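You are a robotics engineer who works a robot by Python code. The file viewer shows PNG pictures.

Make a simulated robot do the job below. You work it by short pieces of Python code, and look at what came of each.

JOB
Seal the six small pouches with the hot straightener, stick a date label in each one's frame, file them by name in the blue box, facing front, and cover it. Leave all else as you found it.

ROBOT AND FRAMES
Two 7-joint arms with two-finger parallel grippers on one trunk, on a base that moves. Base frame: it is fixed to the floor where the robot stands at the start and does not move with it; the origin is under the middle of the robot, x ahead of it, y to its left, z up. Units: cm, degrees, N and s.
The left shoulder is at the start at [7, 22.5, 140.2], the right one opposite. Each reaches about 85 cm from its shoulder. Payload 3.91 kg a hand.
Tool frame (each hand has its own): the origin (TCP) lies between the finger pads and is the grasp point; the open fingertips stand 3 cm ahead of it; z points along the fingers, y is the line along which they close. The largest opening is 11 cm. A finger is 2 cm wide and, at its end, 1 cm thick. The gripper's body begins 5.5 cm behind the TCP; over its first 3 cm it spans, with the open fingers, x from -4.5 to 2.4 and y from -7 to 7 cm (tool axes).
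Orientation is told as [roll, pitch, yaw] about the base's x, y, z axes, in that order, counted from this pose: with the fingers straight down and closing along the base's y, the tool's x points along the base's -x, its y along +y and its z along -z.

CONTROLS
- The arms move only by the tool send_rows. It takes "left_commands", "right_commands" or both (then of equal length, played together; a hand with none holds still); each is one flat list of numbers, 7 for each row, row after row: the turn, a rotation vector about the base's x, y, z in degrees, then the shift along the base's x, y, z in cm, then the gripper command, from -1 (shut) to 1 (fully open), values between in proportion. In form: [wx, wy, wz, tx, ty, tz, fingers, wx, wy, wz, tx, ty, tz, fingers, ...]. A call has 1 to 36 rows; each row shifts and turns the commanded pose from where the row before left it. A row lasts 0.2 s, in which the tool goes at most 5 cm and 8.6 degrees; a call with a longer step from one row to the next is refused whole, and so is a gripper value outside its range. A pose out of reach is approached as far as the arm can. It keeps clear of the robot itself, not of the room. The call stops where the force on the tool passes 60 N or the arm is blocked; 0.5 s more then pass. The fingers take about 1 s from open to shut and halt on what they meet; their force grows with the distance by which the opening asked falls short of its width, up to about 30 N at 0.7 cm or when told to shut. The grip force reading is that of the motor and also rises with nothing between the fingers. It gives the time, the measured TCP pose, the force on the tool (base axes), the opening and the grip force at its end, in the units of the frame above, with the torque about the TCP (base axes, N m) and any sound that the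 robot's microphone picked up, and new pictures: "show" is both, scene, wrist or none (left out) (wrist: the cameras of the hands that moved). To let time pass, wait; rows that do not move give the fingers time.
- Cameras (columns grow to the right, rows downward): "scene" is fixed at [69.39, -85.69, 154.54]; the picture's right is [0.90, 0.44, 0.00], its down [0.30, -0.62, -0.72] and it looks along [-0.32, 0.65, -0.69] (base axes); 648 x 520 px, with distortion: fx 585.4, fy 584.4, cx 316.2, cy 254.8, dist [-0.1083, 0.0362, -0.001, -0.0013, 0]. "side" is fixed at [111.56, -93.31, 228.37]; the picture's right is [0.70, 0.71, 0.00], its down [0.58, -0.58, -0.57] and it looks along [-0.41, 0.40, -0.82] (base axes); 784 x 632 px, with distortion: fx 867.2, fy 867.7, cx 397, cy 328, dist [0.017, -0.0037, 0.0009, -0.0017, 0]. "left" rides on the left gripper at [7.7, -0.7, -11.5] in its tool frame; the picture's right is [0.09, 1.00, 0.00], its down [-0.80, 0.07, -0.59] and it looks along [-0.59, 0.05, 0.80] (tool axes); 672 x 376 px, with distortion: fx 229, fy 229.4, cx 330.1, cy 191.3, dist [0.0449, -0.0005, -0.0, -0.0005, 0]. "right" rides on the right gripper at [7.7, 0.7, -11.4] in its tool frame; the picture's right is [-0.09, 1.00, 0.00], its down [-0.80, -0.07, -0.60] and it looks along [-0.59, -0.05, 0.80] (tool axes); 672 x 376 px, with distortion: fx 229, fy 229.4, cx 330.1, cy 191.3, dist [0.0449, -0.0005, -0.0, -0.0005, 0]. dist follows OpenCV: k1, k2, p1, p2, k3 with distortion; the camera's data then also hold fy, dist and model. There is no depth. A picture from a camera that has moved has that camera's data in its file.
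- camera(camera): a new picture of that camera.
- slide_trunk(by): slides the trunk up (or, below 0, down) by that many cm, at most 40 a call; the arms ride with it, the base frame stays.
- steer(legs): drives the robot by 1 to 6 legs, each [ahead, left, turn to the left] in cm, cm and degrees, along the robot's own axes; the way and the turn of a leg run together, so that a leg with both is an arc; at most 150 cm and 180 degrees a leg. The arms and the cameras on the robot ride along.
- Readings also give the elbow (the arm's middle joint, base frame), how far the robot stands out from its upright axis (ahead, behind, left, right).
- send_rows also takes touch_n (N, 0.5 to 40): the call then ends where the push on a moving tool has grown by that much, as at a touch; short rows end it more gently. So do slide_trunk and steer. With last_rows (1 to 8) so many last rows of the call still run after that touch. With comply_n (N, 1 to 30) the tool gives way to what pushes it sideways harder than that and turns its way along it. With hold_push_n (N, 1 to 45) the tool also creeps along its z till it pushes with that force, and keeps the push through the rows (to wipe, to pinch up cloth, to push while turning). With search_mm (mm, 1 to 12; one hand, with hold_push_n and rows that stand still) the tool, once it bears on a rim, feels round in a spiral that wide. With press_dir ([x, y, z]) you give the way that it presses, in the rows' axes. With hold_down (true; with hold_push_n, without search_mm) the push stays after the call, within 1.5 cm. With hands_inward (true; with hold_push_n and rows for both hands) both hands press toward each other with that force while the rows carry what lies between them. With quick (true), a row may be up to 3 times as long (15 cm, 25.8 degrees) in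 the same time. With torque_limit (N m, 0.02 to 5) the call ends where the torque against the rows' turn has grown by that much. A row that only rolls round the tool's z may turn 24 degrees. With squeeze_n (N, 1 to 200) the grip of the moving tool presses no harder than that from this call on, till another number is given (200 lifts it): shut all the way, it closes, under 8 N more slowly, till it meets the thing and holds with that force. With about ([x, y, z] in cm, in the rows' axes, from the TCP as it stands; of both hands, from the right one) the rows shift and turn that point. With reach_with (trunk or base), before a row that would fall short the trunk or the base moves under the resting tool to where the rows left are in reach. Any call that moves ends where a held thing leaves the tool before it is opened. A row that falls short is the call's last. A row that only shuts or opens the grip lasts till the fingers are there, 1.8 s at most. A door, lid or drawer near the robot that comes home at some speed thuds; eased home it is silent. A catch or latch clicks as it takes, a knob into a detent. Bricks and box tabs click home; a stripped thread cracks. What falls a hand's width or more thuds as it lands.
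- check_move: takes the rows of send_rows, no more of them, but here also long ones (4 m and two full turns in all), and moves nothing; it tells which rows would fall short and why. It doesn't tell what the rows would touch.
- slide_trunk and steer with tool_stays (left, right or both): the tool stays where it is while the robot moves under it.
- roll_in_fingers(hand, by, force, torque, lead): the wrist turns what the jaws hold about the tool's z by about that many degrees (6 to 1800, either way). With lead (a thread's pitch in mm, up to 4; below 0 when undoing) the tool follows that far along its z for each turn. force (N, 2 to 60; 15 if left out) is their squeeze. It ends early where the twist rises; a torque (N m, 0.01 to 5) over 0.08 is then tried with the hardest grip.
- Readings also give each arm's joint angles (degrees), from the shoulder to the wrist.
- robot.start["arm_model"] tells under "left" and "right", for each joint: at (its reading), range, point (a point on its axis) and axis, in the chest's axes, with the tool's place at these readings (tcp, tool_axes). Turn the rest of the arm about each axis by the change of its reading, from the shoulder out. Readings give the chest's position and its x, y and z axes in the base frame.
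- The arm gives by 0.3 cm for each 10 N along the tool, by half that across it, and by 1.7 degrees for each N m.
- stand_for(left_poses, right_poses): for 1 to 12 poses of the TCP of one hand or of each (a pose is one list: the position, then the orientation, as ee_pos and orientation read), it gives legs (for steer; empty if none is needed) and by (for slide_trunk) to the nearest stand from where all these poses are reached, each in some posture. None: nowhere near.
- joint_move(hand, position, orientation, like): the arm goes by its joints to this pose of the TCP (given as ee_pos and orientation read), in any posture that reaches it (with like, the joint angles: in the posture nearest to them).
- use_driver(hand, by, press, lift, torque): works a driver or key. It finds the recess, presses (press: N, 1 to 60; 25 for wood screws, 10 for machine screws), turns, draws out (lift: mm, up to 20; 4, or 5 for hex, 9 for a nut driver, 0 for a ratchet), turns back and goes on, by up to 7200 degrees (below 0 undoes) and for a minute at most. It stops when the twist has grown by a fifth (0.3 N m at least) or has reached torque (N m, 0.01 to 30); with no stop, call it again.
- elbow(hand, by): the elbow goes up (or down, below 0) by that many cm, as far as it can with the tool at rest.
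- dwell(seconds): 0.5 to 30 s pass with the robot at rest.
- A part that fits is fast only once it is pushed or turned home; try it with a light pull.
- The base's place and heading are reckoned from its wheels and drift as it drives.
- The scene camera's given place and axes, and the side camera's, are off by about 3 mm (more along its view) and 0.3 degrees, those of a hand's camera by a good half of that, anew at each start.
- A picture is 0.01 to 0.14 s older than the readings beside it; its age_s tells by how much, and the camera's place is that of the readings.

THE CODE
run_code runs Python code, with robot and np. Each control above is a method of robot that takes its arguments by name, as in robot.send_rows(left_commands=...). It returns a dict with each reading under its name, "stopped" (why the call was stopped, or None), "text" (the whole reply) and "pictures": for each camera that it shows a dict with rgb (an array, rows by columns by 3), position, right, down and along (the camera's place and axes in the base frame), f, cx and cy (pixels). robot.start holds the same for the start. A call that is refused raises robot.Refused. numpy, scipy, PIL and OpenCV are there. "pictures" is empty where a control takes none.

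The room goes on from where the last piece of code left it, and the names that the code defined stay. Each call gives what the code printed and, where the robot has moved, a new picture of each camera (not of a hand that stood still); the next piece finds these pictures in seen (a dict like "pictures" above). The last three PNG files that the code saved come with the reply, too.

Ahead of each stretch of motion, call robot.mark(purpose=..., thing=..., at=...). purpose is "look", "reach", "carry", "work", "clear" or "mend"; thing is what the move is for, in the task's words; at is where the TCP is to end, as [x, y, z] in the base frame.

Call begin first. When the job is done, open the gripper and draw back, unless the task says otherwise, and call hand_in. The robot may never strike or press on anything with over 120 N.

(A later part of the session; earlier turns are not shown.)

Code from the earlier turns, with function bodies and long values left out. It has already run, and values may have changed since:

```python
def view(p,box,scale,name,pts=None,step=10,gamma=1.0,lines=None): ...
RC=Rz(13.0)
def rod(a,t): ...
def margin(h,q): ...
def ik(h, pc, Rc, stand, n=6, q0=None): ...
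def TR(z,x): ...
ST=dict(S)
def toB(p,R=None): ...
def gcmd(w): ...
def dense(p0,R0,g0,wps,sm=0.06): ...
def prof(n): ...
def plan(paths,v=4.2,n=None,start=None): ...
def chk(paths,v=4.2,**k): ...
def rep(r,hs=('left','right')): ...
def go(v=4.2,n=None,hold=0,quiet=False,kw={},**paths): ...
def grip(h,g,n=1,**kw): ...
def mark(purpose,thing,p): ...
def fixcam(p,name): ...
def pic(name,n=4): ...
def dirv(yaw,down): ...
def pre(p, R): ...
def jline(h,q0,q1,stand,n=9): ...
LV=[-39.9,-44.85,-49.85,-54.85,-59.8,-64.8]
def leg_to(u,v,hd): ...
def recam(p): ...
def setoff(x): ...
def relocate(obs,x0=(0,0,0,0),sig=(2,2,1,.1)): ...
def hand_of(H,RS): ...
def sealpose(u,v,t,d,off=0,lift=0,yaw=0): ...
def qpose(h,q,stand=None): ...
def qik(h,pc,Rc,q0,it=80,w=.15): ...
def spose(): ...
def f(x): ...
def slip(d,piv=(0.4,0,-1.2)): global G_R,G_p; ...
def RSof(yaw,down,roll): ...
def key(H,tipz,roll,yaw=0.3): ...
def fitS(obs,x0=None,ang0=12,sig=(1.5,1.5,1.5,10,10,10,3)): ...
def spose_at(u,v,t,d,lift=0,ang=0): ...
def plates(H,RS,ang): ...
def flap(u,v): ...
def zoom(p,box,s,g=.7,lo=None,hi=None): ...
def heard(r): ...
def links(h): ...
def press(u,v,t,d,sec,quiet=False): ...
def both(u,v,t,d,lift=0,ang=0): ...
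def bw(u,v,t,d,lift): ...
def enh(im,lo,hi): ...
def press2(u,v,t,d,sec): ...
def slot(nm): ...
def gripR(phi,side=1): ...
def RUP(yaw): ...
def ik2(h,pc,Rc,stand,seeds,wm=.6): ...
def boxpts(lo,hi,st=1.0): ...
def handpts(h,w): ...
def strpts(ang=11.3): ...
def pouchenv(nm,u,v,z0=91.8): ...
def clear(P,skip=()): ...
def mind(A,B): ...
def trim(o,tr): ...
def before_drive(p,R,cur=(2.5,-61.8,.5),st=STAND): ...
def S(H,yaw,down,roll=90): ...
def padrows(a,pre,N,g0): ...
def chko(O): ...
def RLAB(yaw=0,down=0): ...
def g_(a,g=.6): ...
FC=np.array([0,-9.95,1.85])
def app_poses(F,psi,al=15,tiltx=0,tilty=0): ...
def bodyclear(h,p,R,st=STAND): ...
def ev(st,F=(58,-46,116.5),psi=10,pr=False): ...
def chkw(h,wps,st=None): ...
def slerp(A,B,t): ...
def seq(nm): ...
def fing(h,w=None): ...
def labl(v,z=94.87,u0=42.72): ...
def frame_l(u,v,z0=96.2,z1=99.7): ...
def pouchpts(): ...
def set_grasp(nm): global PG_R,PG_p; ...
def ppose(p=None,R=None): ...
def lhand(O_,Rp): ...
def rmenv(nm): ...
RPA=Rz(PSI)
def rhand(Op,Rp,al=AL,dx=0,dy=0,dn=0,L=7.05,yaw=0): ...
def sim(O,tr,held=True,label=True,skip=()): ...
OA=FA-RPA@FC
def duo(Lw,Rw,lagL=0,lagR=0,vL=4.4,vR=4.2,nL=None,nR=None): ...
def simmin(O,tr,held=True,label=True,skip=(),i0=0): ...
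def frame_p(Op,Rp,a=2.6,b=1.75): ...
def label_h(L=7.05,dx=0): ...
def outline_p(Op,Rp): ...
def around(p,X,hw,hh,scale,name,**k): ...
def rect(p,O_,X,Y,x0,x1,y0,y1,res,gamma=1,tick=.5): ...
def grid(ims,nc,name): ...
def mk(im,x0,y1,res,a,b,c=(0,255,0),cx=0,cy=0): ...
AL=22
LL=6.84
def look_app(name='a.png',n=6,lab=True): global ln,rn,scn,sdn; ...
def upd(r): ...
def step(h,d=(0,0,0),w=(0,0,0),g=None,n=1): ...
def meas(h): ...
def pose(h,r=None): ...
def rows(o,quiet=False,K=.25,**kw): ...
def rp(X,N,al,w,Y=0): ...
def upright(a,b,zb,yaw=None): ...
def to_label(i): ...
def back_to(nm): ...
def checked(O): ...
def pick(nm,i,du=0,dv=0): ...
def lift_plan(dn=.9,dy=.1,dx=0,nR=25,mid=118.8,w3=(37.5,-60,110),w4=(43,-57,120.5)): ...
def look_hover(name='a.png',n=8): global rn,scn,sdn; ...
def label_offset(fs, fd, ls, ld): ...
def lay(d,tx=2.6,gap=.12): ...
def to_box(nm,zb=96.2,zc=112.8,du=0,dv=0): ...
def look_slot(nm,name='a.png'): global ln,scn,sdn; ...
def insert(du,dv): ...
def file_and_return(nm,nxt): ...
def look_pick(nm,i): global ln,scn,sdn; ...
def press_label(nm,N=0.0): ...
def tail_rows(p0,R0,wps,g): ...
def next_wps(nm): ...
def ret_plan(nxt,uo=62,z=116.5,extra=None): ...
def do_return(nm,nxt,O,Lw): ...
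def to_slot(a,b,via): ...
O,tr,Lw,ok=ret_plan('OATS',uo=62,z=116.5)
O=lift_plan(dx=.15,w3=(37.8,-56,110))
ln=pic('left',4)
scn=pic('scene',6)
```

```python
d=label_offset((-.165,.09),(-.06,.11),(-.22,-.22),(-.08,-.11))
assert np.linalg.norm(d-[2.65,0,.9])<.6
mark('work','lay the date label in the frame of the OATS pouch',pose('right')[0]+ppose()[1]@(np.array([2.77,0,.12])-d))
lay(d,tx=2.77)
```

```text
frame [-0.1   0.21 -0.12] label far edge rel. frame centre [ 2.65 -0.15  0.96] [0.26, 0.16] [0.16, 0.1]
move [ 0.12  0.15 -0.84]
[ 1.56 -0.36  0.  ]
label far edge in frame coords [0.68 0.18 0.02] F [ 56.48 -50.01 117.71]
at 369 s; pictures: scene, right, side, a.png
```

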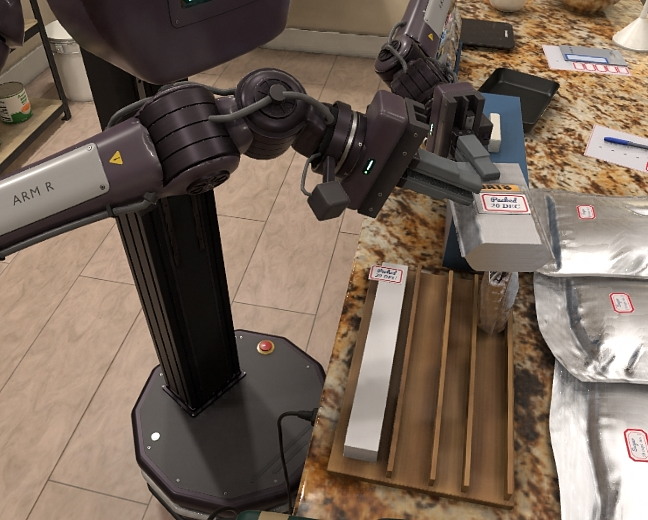

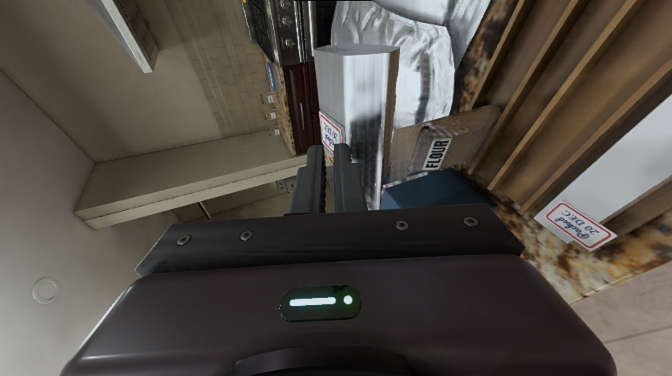

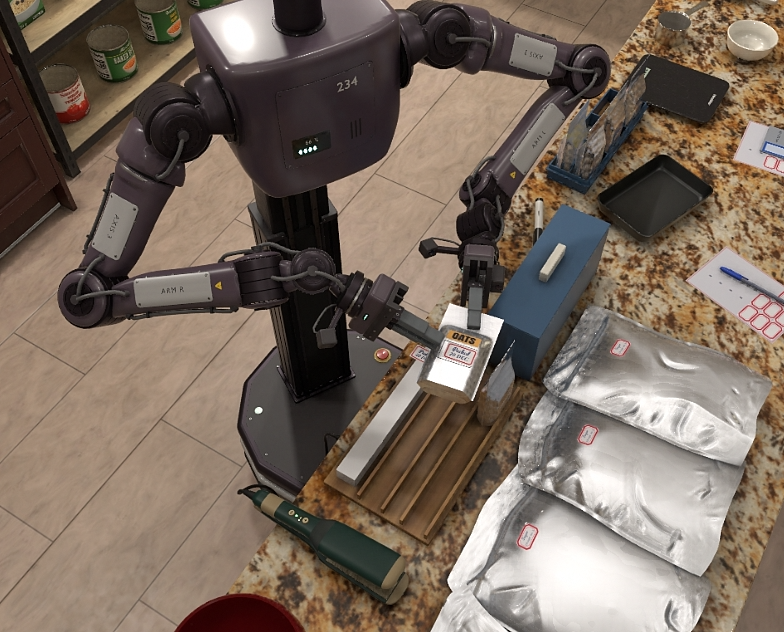

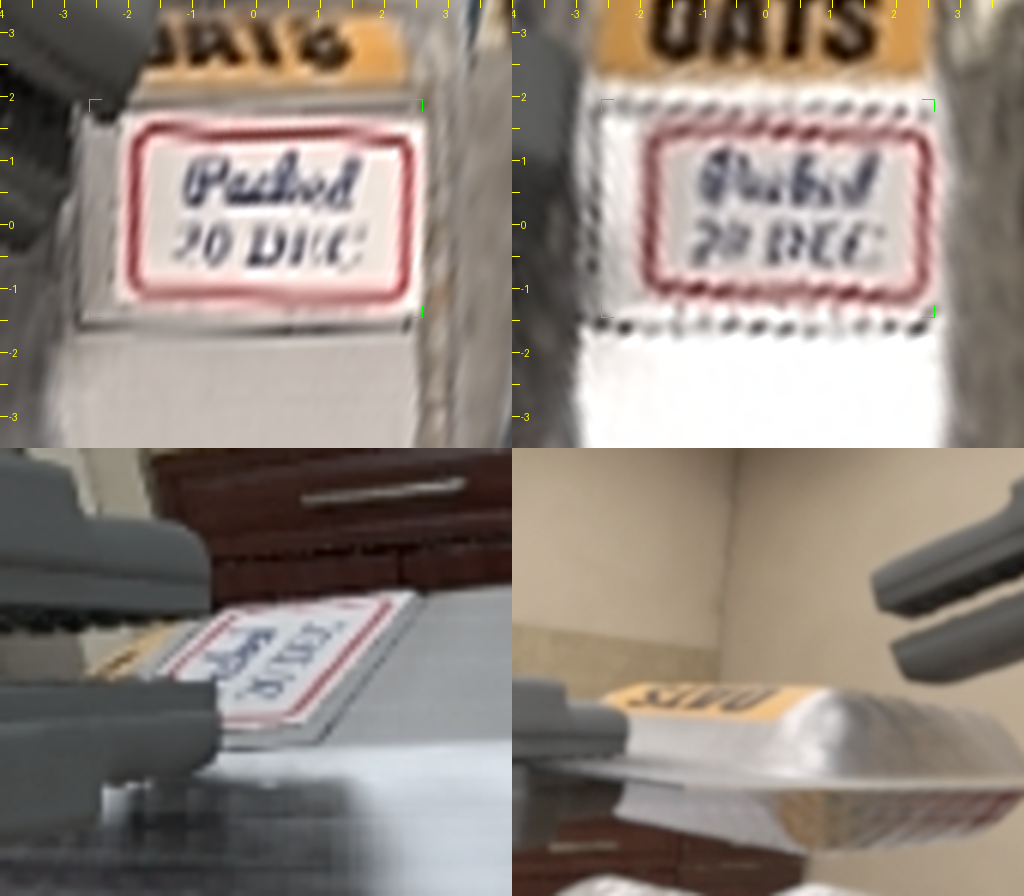

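```python
print(AL,LL,FC)
Op,Rp=ppose();p,R=pose('right');print(Rp.T@(p-Op),Rp.T@R)
def hook(xt,zt,al=22,w=7.0):
    # upper fingertip (pad edge) at xt, zt relative to frame centre / face
    a=np.radians(al);t=np.array([np.cos(a),-np.sin(a)]);up=np.array([np.sin(a),np.cos(a)])
    q=np.array([xt,zt+FC[2]-.04])-3*t-w/2*up
    return rp(q[0],q[1],al,w,Y=.1)
for a in [(-4.2,2.2),(0,1.2),(3.6,.5),(3.9,-.15)]:
    h=hook(*a);print(a,Rp.T@(h[0]-Op))
Wp=[hook(-3.6,2.0,22,1.2),hook(-4.3,1.8,22,4.2),hook(-3.5,1.5,22,7),hook(1,.9),hook(3.4,.5),hook(3.9,-.1)]
O,tr=plan({'right':Wp},3.8);checked(O);simmin(O,tr,label=False)
# clearance of the lower finger to the pouch
P,Rr=tr['right']
for i in range(len(P)):
    w=(O['right'][max(i-1,0),6]+1)*5.5
    up=Rp.T@Rr[i][:,1];up=up*np.sign(up[2]);t=Rp.T@Rr[i][:,2];c=Rp.T@(P[i]-Op)
    print(i,round(w,1),'upper tip',(c+3*t+w/2*up)[[0,2]]-[0,FC[2]],'lower tip',(c+3*t-w/2*up)[[0,2]]-[0,FC[2]])
```

```text
22 6.84 [ 0.   -9.95  1.85]
[-5.67 -9.77  4.4 ] [[ 0.   -0.37  0.93]
 [-1.   -0.   -0.  ]
 [ 0.   -0.93 -0.37]]
(-4.2, 2.2) [-8.29 -9.75  1.89]
(0, 1.2) [-4.09 -9.75  0.89]
(3.6, 0.5) [-0.49 -9.75  0.19]
(3.9, -0.15) [-0.19 -9.75 -0.46]
4 every row is in reach
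P [6.4, 6.4, 6.4, 6.4, 6.4] (6.4, 'FLOUR_f')
left [5.1, 5.1, 5.1, 5.1, 5.1] (5.1, 'cover')
right [12.4, 13.3, 10.5, 7.1, 4.9] (4.9, 'FLOUR_f')
LR [0.3, 1.0, 1.1, 0.8, 0.3]
0 3.4 upper tip [-2.26  3.  ] lower tip [-3.5  -0.12]
1 3.4 upper tip [-4.31  1.93] lower tip [-5.56 -1.18]
2 7.0 upper tip [-2.02  1.12] lower tip [-4.64 -5.37]
3 7.0 upper tip [1.72 0.77] lower tip [-0.9  -5.72]
4 7.0 upper tip [ 3.9  -0.14] lower tip [ 1.28 -6.63]
at 369 s; pictures: scene, side
```

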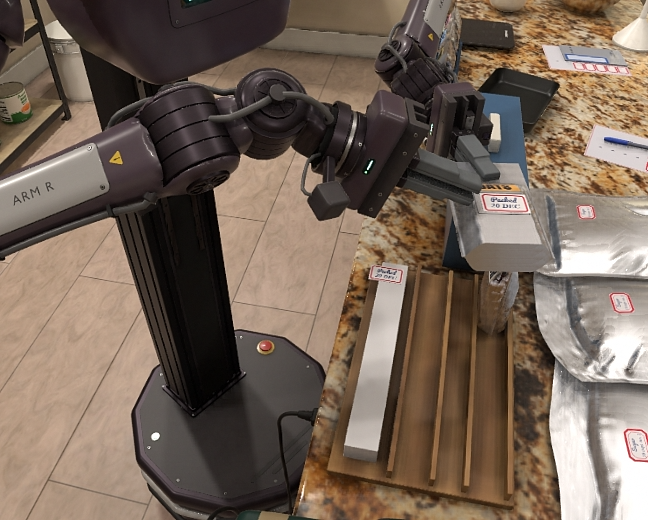

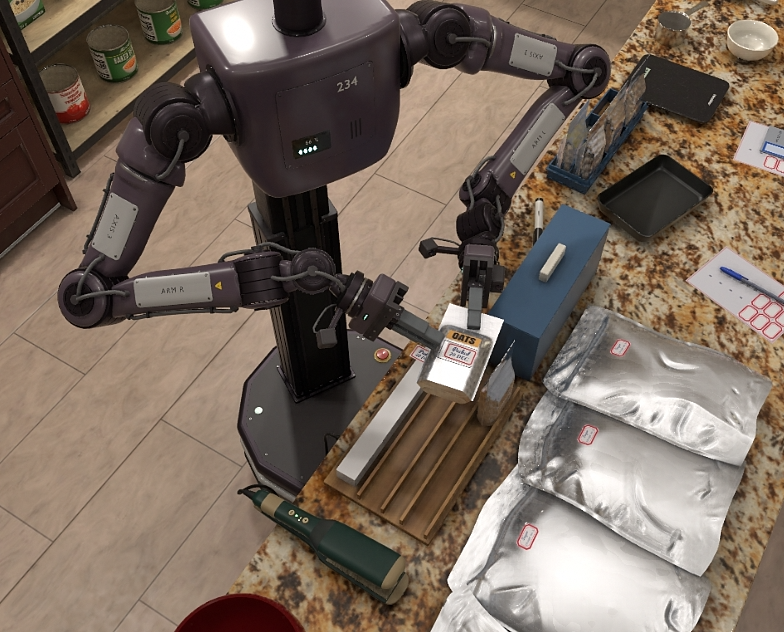

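```python
mark('work','centre the date label in the frame of the OATS pouch',hook(3.9,-.1)[0])
O,tr=plan({'right':[rp(-7.8,3.7,22,3.5,.1),rp(-8.3,2.0,22,7,.1),rp(-7.9,1.2,22,7,.1)]},3.8,n=3)
r=rows(O,quiet=True);print(ST['right_grip_width']);assert not r['stopped'] and ST['right_grip_width']>6.7
O,tr=plan({'right':[hook(0,1.0),hook(3.3,.55),hook(3.9,-.1)]},3.8,n=5)
r=rows(O);look_app()
def tips():
    Op,Rp=ppose();p,R=pose('right');w=ST['right_grip_width'];up=Rp.T@R[:,1];up=up*np.sign(up[2]);t=Rp.T@R[:,2];c=Rp.T@(p-Op)-FC;print('upper tip',c+3*t+w/2*up)
tips()
```

```text
7.02
right p [ 56.3  -49.88 115.42] z [ 0.91  0.19 -0.38] x [ 0.2  -0.98  0.  ] w 7.02 gf 0.0 F [ 0.91 -0.93  0.7 ] M [-0.01 -0.03 -0.03] q [ 21.  35. -46. 119. -15. -37. -44.]
time: 371.2 | right joints allow a turn about the tool's z of: [150.0, -180.0] | stopped: None
label far edge in frame coords [ 6.17  0.15 -4.84] F [ 56.5  -49.99 117.7 ]
upper tip [ 3.92  0.16 -0.15]
at 371 s; pictures: scene, right, side, a.png
```

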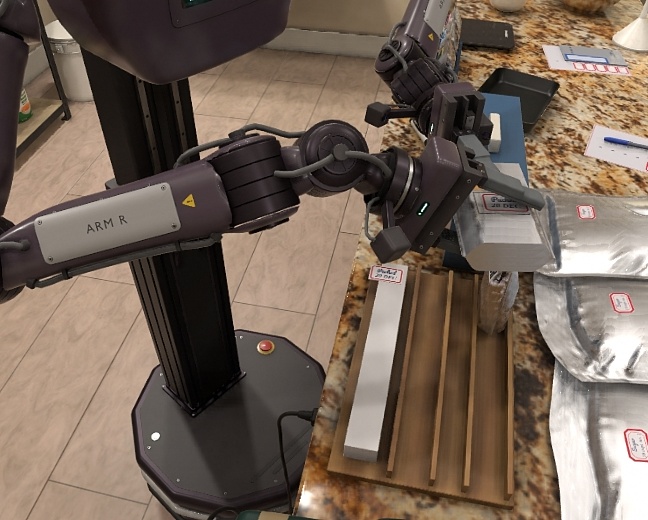

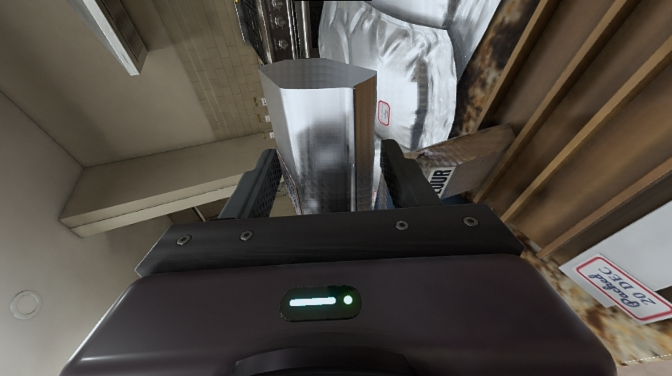

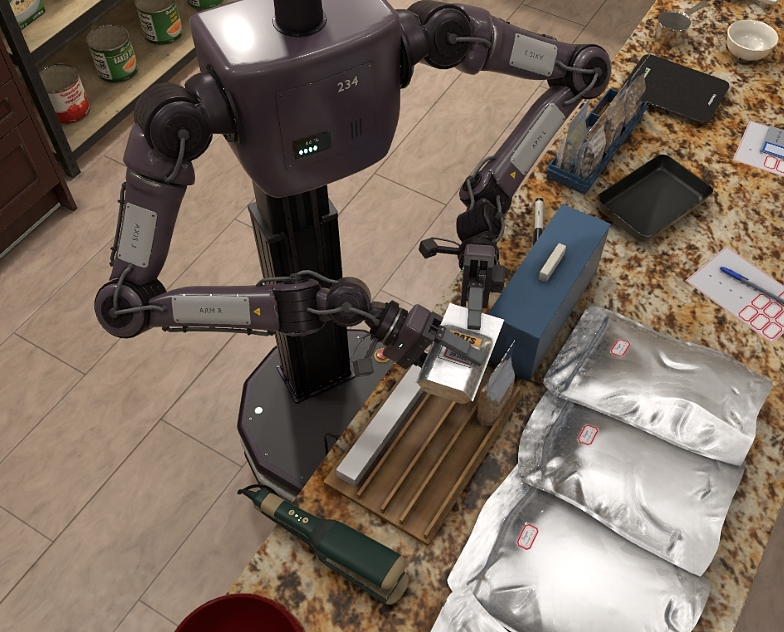

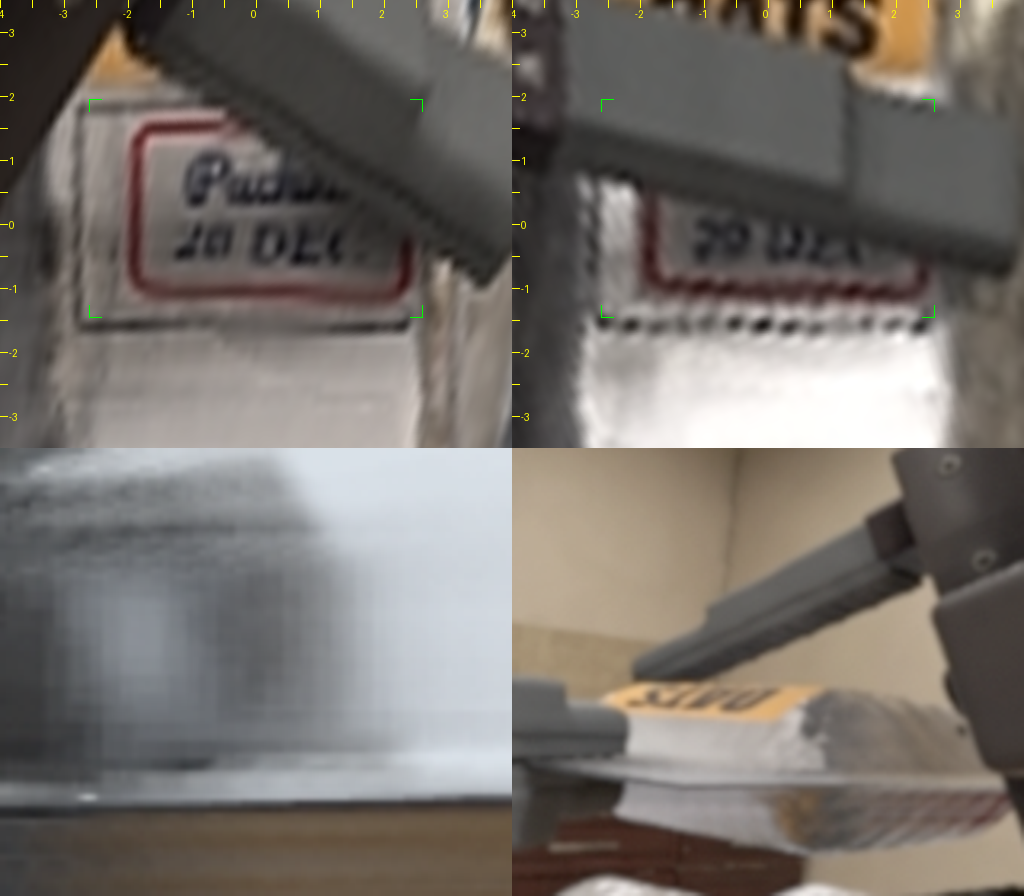

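```python
Op,Rp=ppose()
r=rows({'right':step('right',Rp@[-.75,0,0],n=3)},touch_n=2.5);look_app();tips()
```

```text
right p [ 55.55 -50.03 115.44] z [ 0.91  0.19 -0.38] x [ 0.2  -0.98  0.  ] w 7.02 gf 0.2 F [-0.11 -0.49  0.6 ] M [ 0.01 -0.02 -0.03] q [ 20.  36. -46. 120. -14. -36. -44.]
time: 372.1 | right joints allow a turn about the tool's z of: [160.0, -180.0] | stopped: None
label far edge in frame coords [ 5.39  0.17 -4.81] F [ 56.53 -50.   117.68]
upper tip [ 3.14  0.17 -0.12]
at 372 s; pictures: scene, right, side, a.png
```

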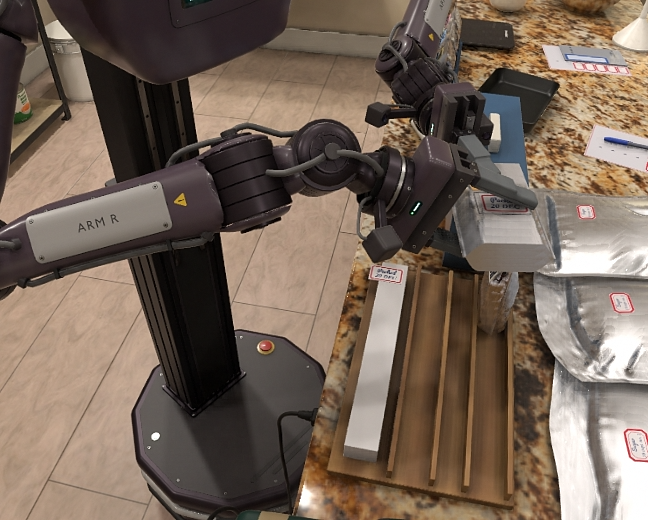

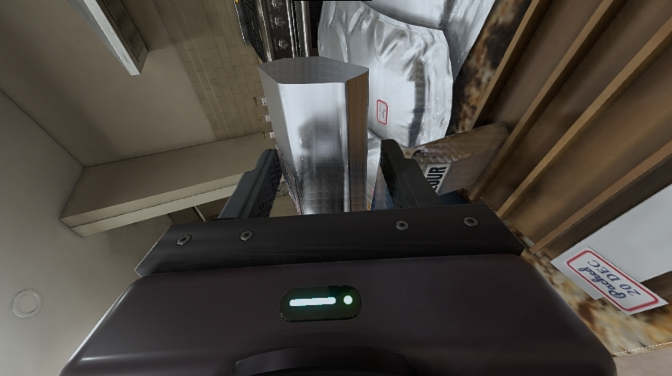

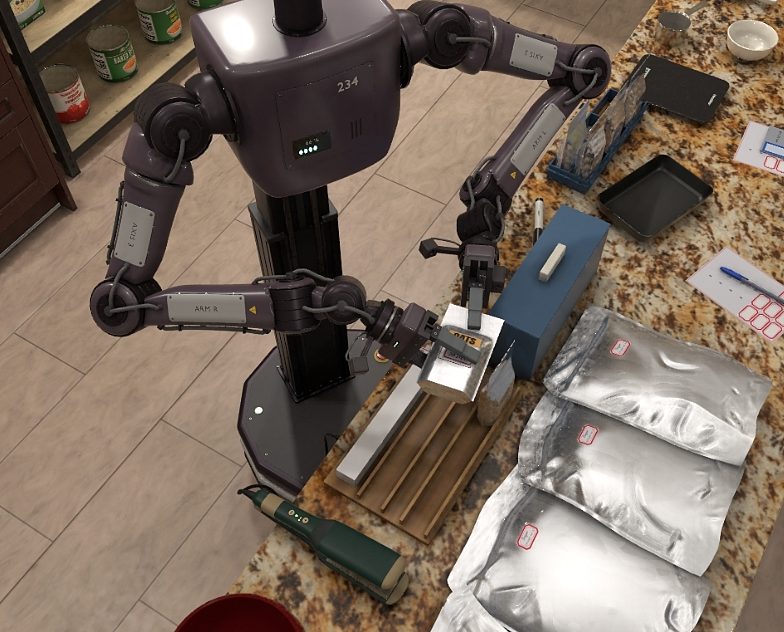

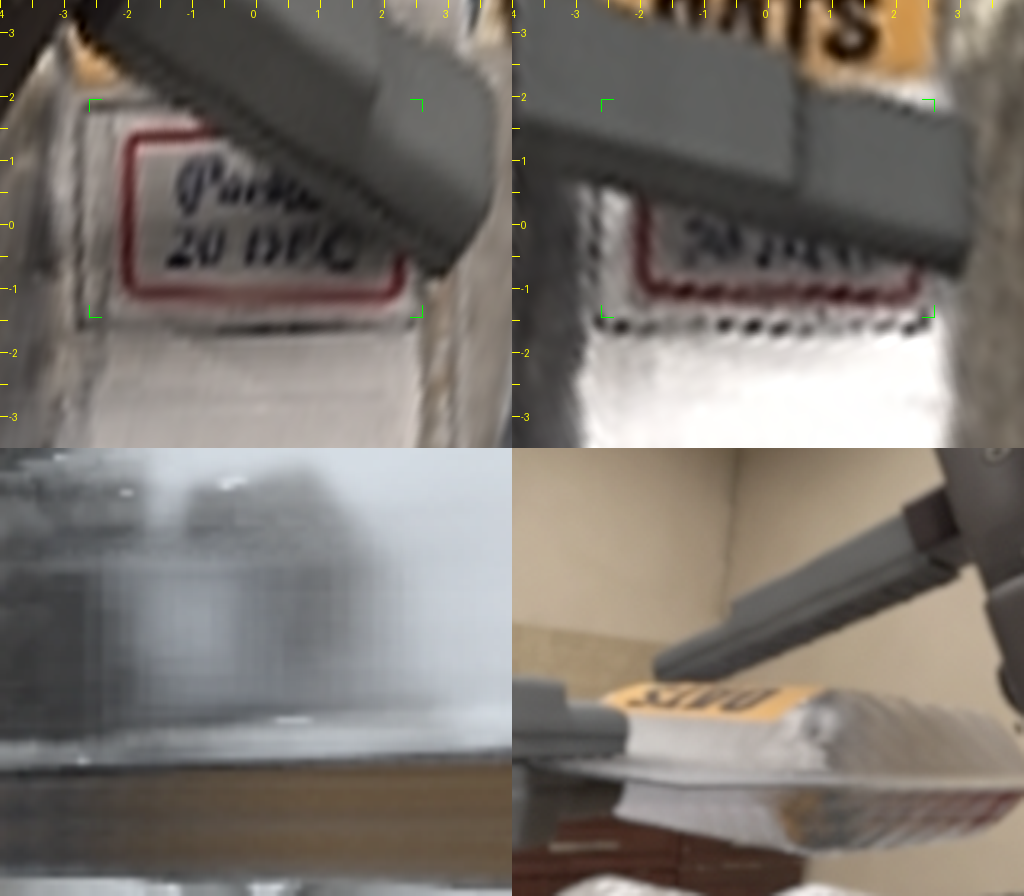

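```python
r=rows({'right':step('right',Rp@[-.28,0,0],n=2)},touch_n=2.5);look_app();tips()
```

```text
right p [ 55.31 -50.09 115.44] z [ 0.91  0.19 -0.38] x [ 0.2  -0.98  0.  ] w 7.0 gf 0.5 F [1.62 0.34 1.  ] M [-0.01 -0.02 -0.02] q [ 20.  36. -46. 120. -14. -36. -44.]
time: 372.9 | right joints allow a turn about the tool's z of: [160.0, -180.0] | stopped: None
label far edge in frame coords [ 5.13  0.17 -4.78] F [ 56.53 -50.   117.66]
upper tip [ 2.88  0.17 -0.1 ]
at 373 s; pictures: scene, side, a.png
```

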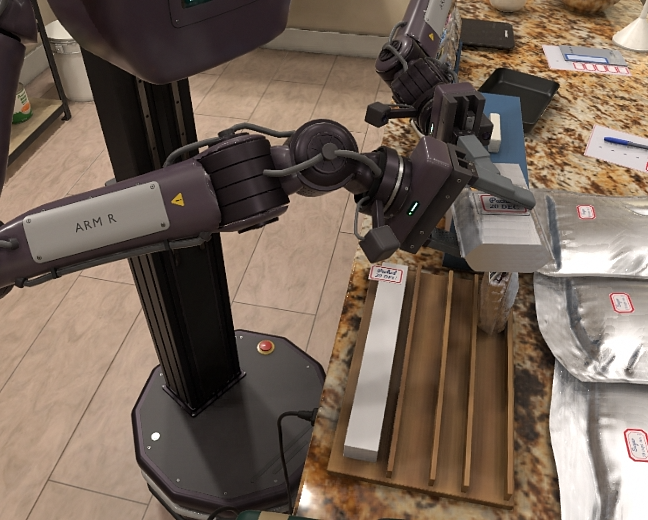

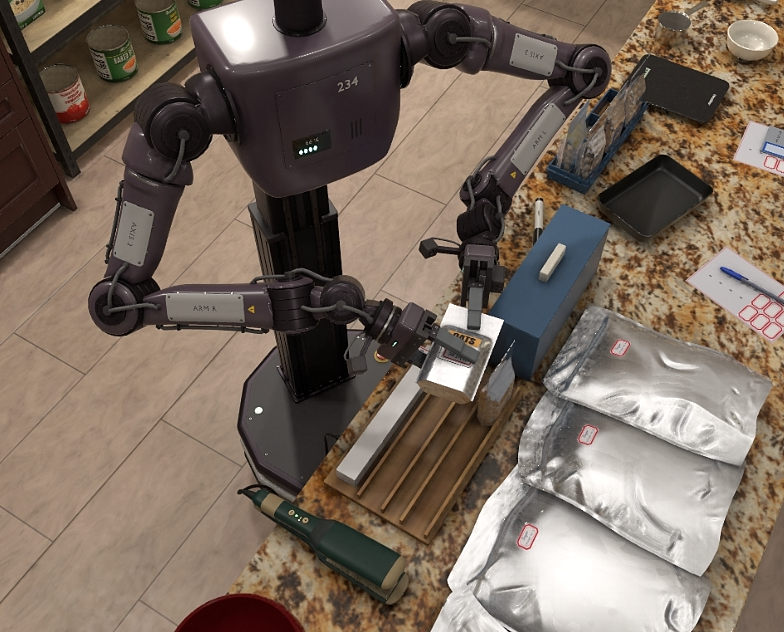

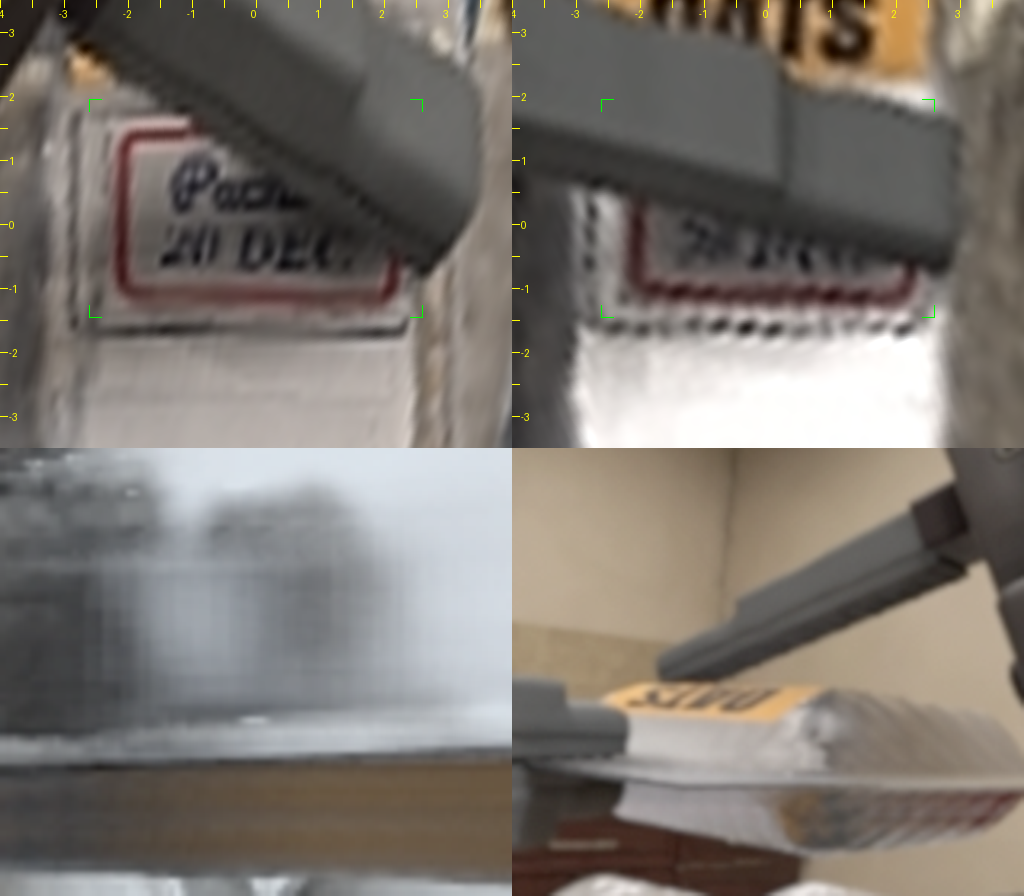

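```python
r=rows({'right':np.r_[step('right',Rp@[-.06,0,.05]),step('right',Rp@[-.16,0,.02])]},touch_n=2.5);look_app();tips()
```

```text
right p [ 55.1  -50.12 115.54] z [ 0.91  0.19 -0.38] x [ 0.2  -0.98  0.  ] w 7.0 gf 0.8 F [0.52 0.49 0.9 ] M [-0.01  0.    0.01] q [ 20.  37. -46. 121. -14. -36. -44.]
time: 373.7 | right joints allow a turn about the tool's z of: [160.0, -180.0] | stopped: None
label far edge in frame coords [ 4.92  0.18 -4.66] F [ 56.53 -50.01 117.64]
upper tip [2.67 0.18 0.02]
at 374 s; pictures: scene, side, a.png
```

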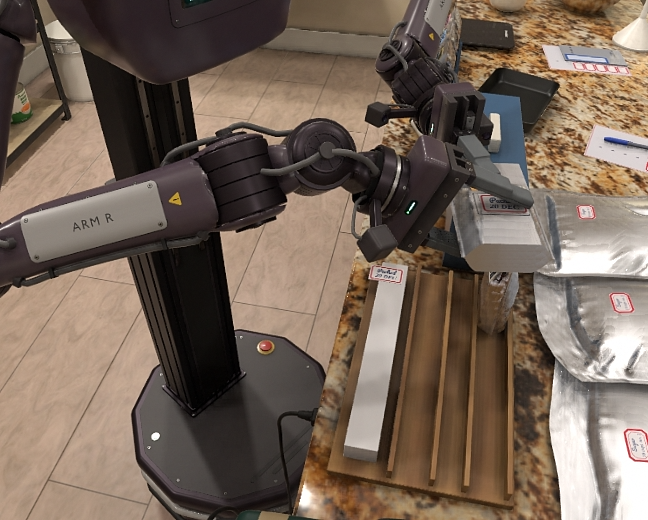

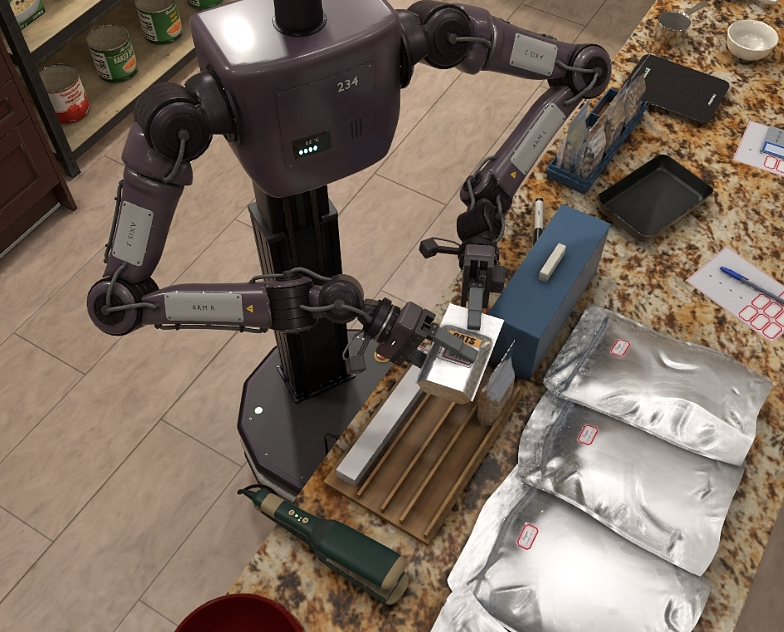

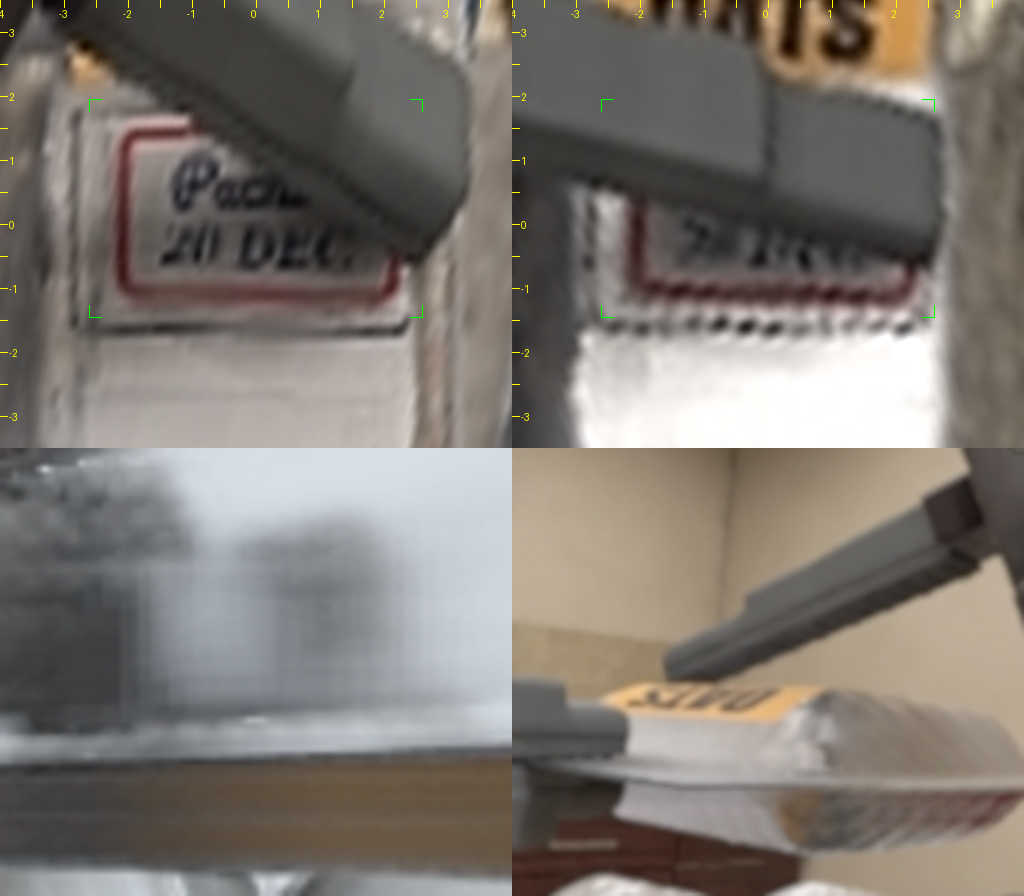

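```python
N=-.04;nm='OATS'
mark('work','press the date label onto the OATS pouch',rp(-.8,N,0,7)[0])
r=go(right=[rp(-.8,N,0,7.0)],n=4,quiet=True);assert not r['stopped']
r=rows({'right':step('right',g=-1)},squeeze_n=10,quiet=True)
r=upd(robot.dwell(seconds=.6));print('squeeze',ST['right_grip_width'],ST['right_gripper_force'],RC.T@ST['left_ft_force'],RC.T@ST['left_moment'],heard(r))
r=rows({'right':step('right',g=gcmd(5.3))},squeeze_n=200,quiet=True);assert ST['right_grip_width']>5
mark('clear','%s pouch, label pressed'%nm,rp(-9.5,.1,0,5.3)[0])
r=go(right=[rp(-9.5,.1,0,5.3)],n=4,quiet=True)
look_app('d.png')
```

```text
squeeze 3.79 8.3 [-0.28  0.99 -3.9 ] [0.22 0.08 0.08] []
label far edge in frame coords [-2.64  0.16 -1.77] F [ 56.58 -50.01 117.61]
at 383 s; pictures: scene, right, side, d.png
```

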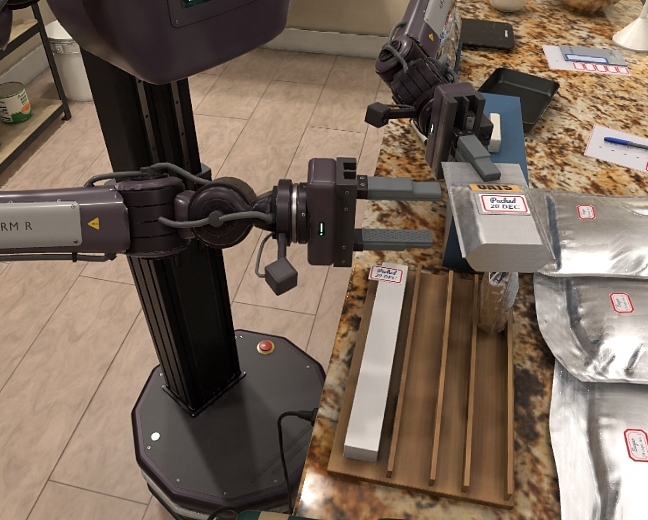

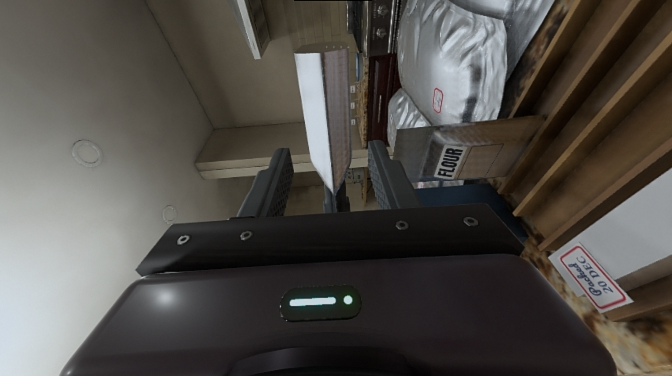

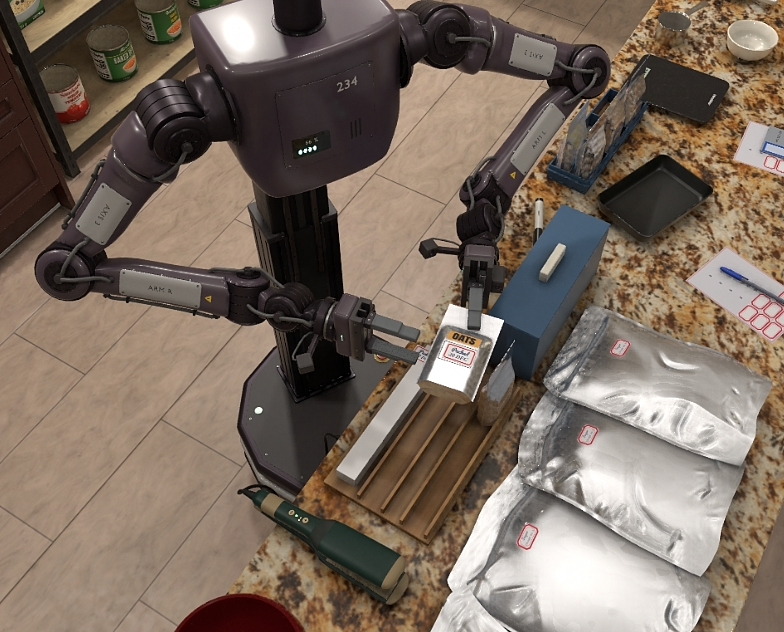

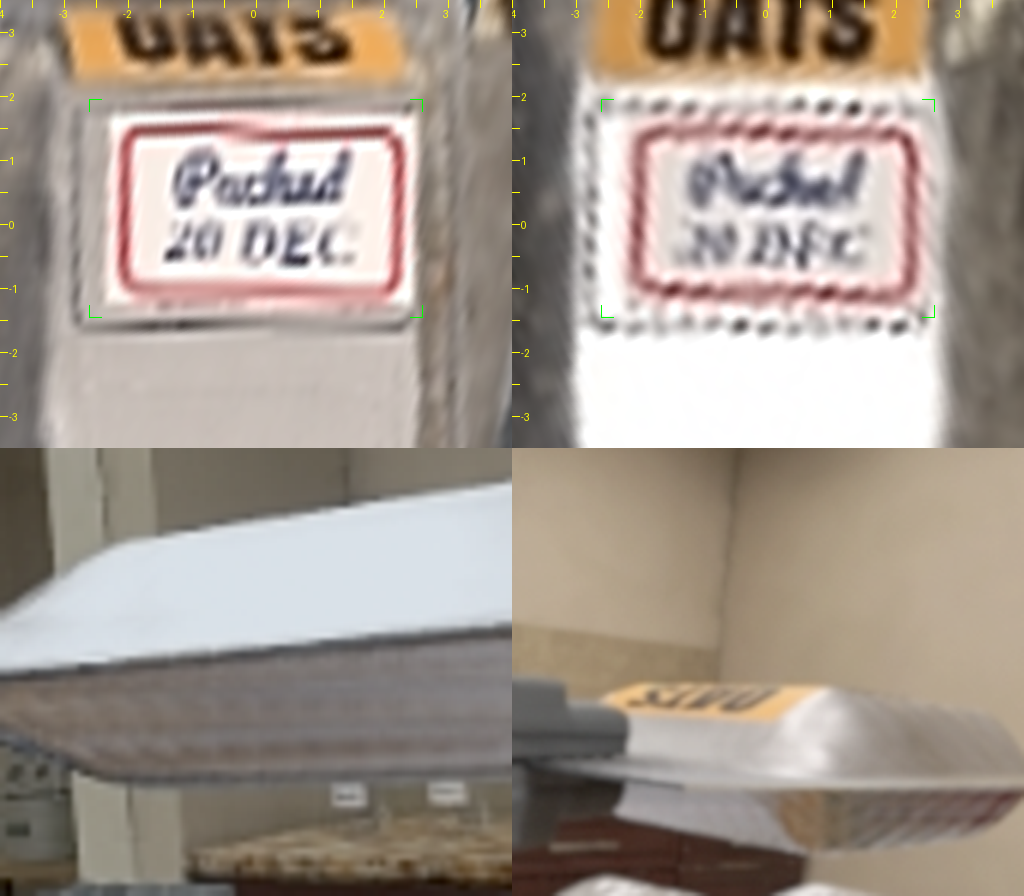

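```python
a,b=44.6,41.75
Lw=to_slot(a,b,[(54,24,125),(46,38.5,123.5),(44.3,41.7,118)]);Rw=to_label(0)
O,tr=duo(Lw,Rw,vL=4.7);simmin(O,tr,label=False);ok=checked(O)
```

```text
P [6.3, 6.4, 6.9, 7.2, 6.9, 6.5, 6.1, 7.2, 7.6, 5.1, 3.6, 2.7, 3.9, 4.0, 4.0, 5.0, 6.9, 6.7, 5.2, 4.0, 2.3, 1.6, 1.2, 1.5, 2.3, 1.3, 1.1, 1.0] (1.0, 'box')
left [5.1, 5.6, 6.3, 6.3, 7.1, 8.2, 10.0, 11.9, 14.0, 14.4, 14.6, 15.2, 16.2, 16.2, 16.4, 17.7, 18.9, 16.8, 15.7, 15.0, 14.5, 14.1, 13.6, 12.9, 9.8, 6.5, 4.6, 3.9] (3.9, 'SUGAR_f')
right [12.1, 12.8, 14.4, 15.7, 14.5, 11.9, 9.1, 6.5, 4.6, 2.9, 1.7, 1.7, 1.7, 1.7, 1.7, 1.7, 1.7, 1.7, 1.7, 1.7, 1.7, 1.7, 1.7, 1.7, 1.7, 1.7, 1.7, 1.7] (1.7, 'board')
LR [2.7, 3.8, 6.4, 10.5, 14.0, 16.2, 18.4, 21.4, 24.6, 27.0, 29.5, 32.0, 34.1, 36.6, 39.6, 43.4, 47.4, 51.3, 54.9, 58.6, 62.0, 65.2, 68.4, 71.7, 73.4, 73.5, 73.5, 73.5]
27 every row is in reach
at 383 s; pictures: scene, side
```

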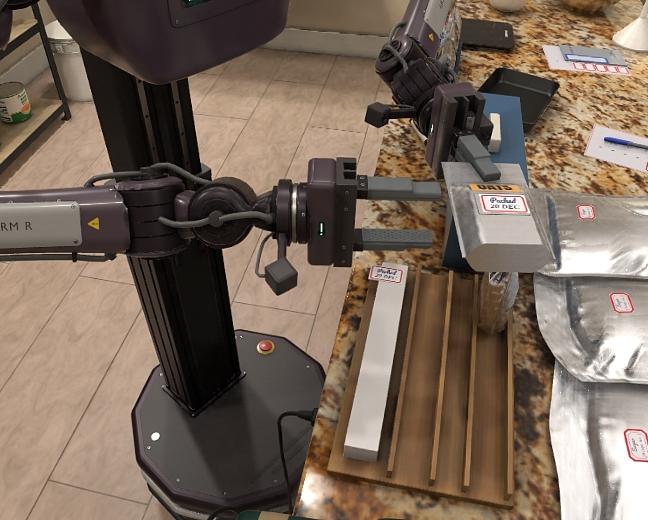

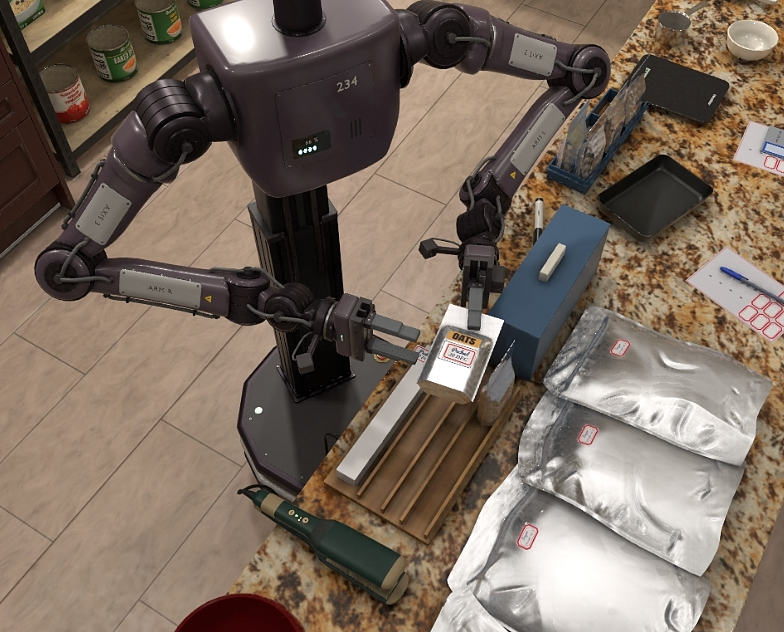

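```python
Lw=to_slot(a,b,[(54,22,126),(45.3,35.5,124.8),(43.8,41.5,118.5)]);Rw=to_label(0)
O,tr=duo(Lw,Rw,vL=4.7);simmin(O,tr,label=False);ok=checked(O)
if ok:
    mark('carry','OATS pouch to its slot in the blue box',Lw[-1][0])
    r=rows(O);look_slot('OATS')
```

```text
P [6.3, 6.4, 7.0, 7.2, 6.9, 6.5, 6.1, 7.3, 7.6, 4.9, 3.5, 2.7, 4.0, 4.0, 4.1, 5.1, 7.4, 6.4, 5.1, 3.9, 2.8, 2.5, 2.4, 2.8, 2.8, 1.6, 1.3, 1.0] (1.0, 'box')
left [5.1, 5.6, 6.3, 6.3, 7.1, 8.3, 10.0, 12.0, 14.1, 14.5, 14.6, 15.2, 16.1, 16.1, 16.5, 17.9, 18.9, 17.1, 16.3, 15.7, 15.2, 14.9, 14.5, 13.2, 10.1, 6.7, 4.7, 3.9] (3.9, 'SUGAR_f')
right [12.1, 12.8, 14.4, 15.7, 14.5, 11.9, 9.1, 6.5, 4.6, 2.9, 1.7, 1.7, 1.7, 1.7, 1.7, 1.7, 1.7, 1.7, 1.7, 1.7, 1.7, 1.7, 1.7, 1.7, 1.7, 1.7, 1.7, 1.7] (1.7, 'board')
LR [2.7, 3.8, 6.4, 10.5, 14.1, 16.2, 18.5, 21.4, 24.6, 27.1, 29.7, 32.2, 34.2, 36.8, 39.9, 43.7, 47.7, 51.7, 55.2, 58.7, 61.5, 64.3, 67.5, 70.9, 73.2, 73.4, 73.5, 73.5]
27 every row is in reach
left p [ 44.61  41.78 111.79] z [-0.   -0.26 -0.97] x [ 0.02  0.97 -0.26] w 0.08 gf 30.1 F [-0.38 -0.32 -0.9 ] M [-0.03  0.01 -0.04] q [  38.  116. -119.   54.  -20.   70.   -1.]
right p [ 38.7  -40.04  94.88] z [1. 0. 0.] x [ 0. -1. -0.] w 1.57 gf 0.1 F [0.22 0.05 0.4 ] M [ 0.01 -0.    0.  ] q [-19.  22. -61.  91.  38.  26. -79.]
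time: 389.7 | left joints allow a turn about the tool's z of: [220.0, -220.0] | right joints allow a turn about the tool's z of: [250.0, -110.0] | stopped: None
slot 44.94527209048302 41.40510802817039 bottom [44.61 41.75 96.2 ]
at 390 s; pictures: scene, right, left, side, a.png, b.png
```

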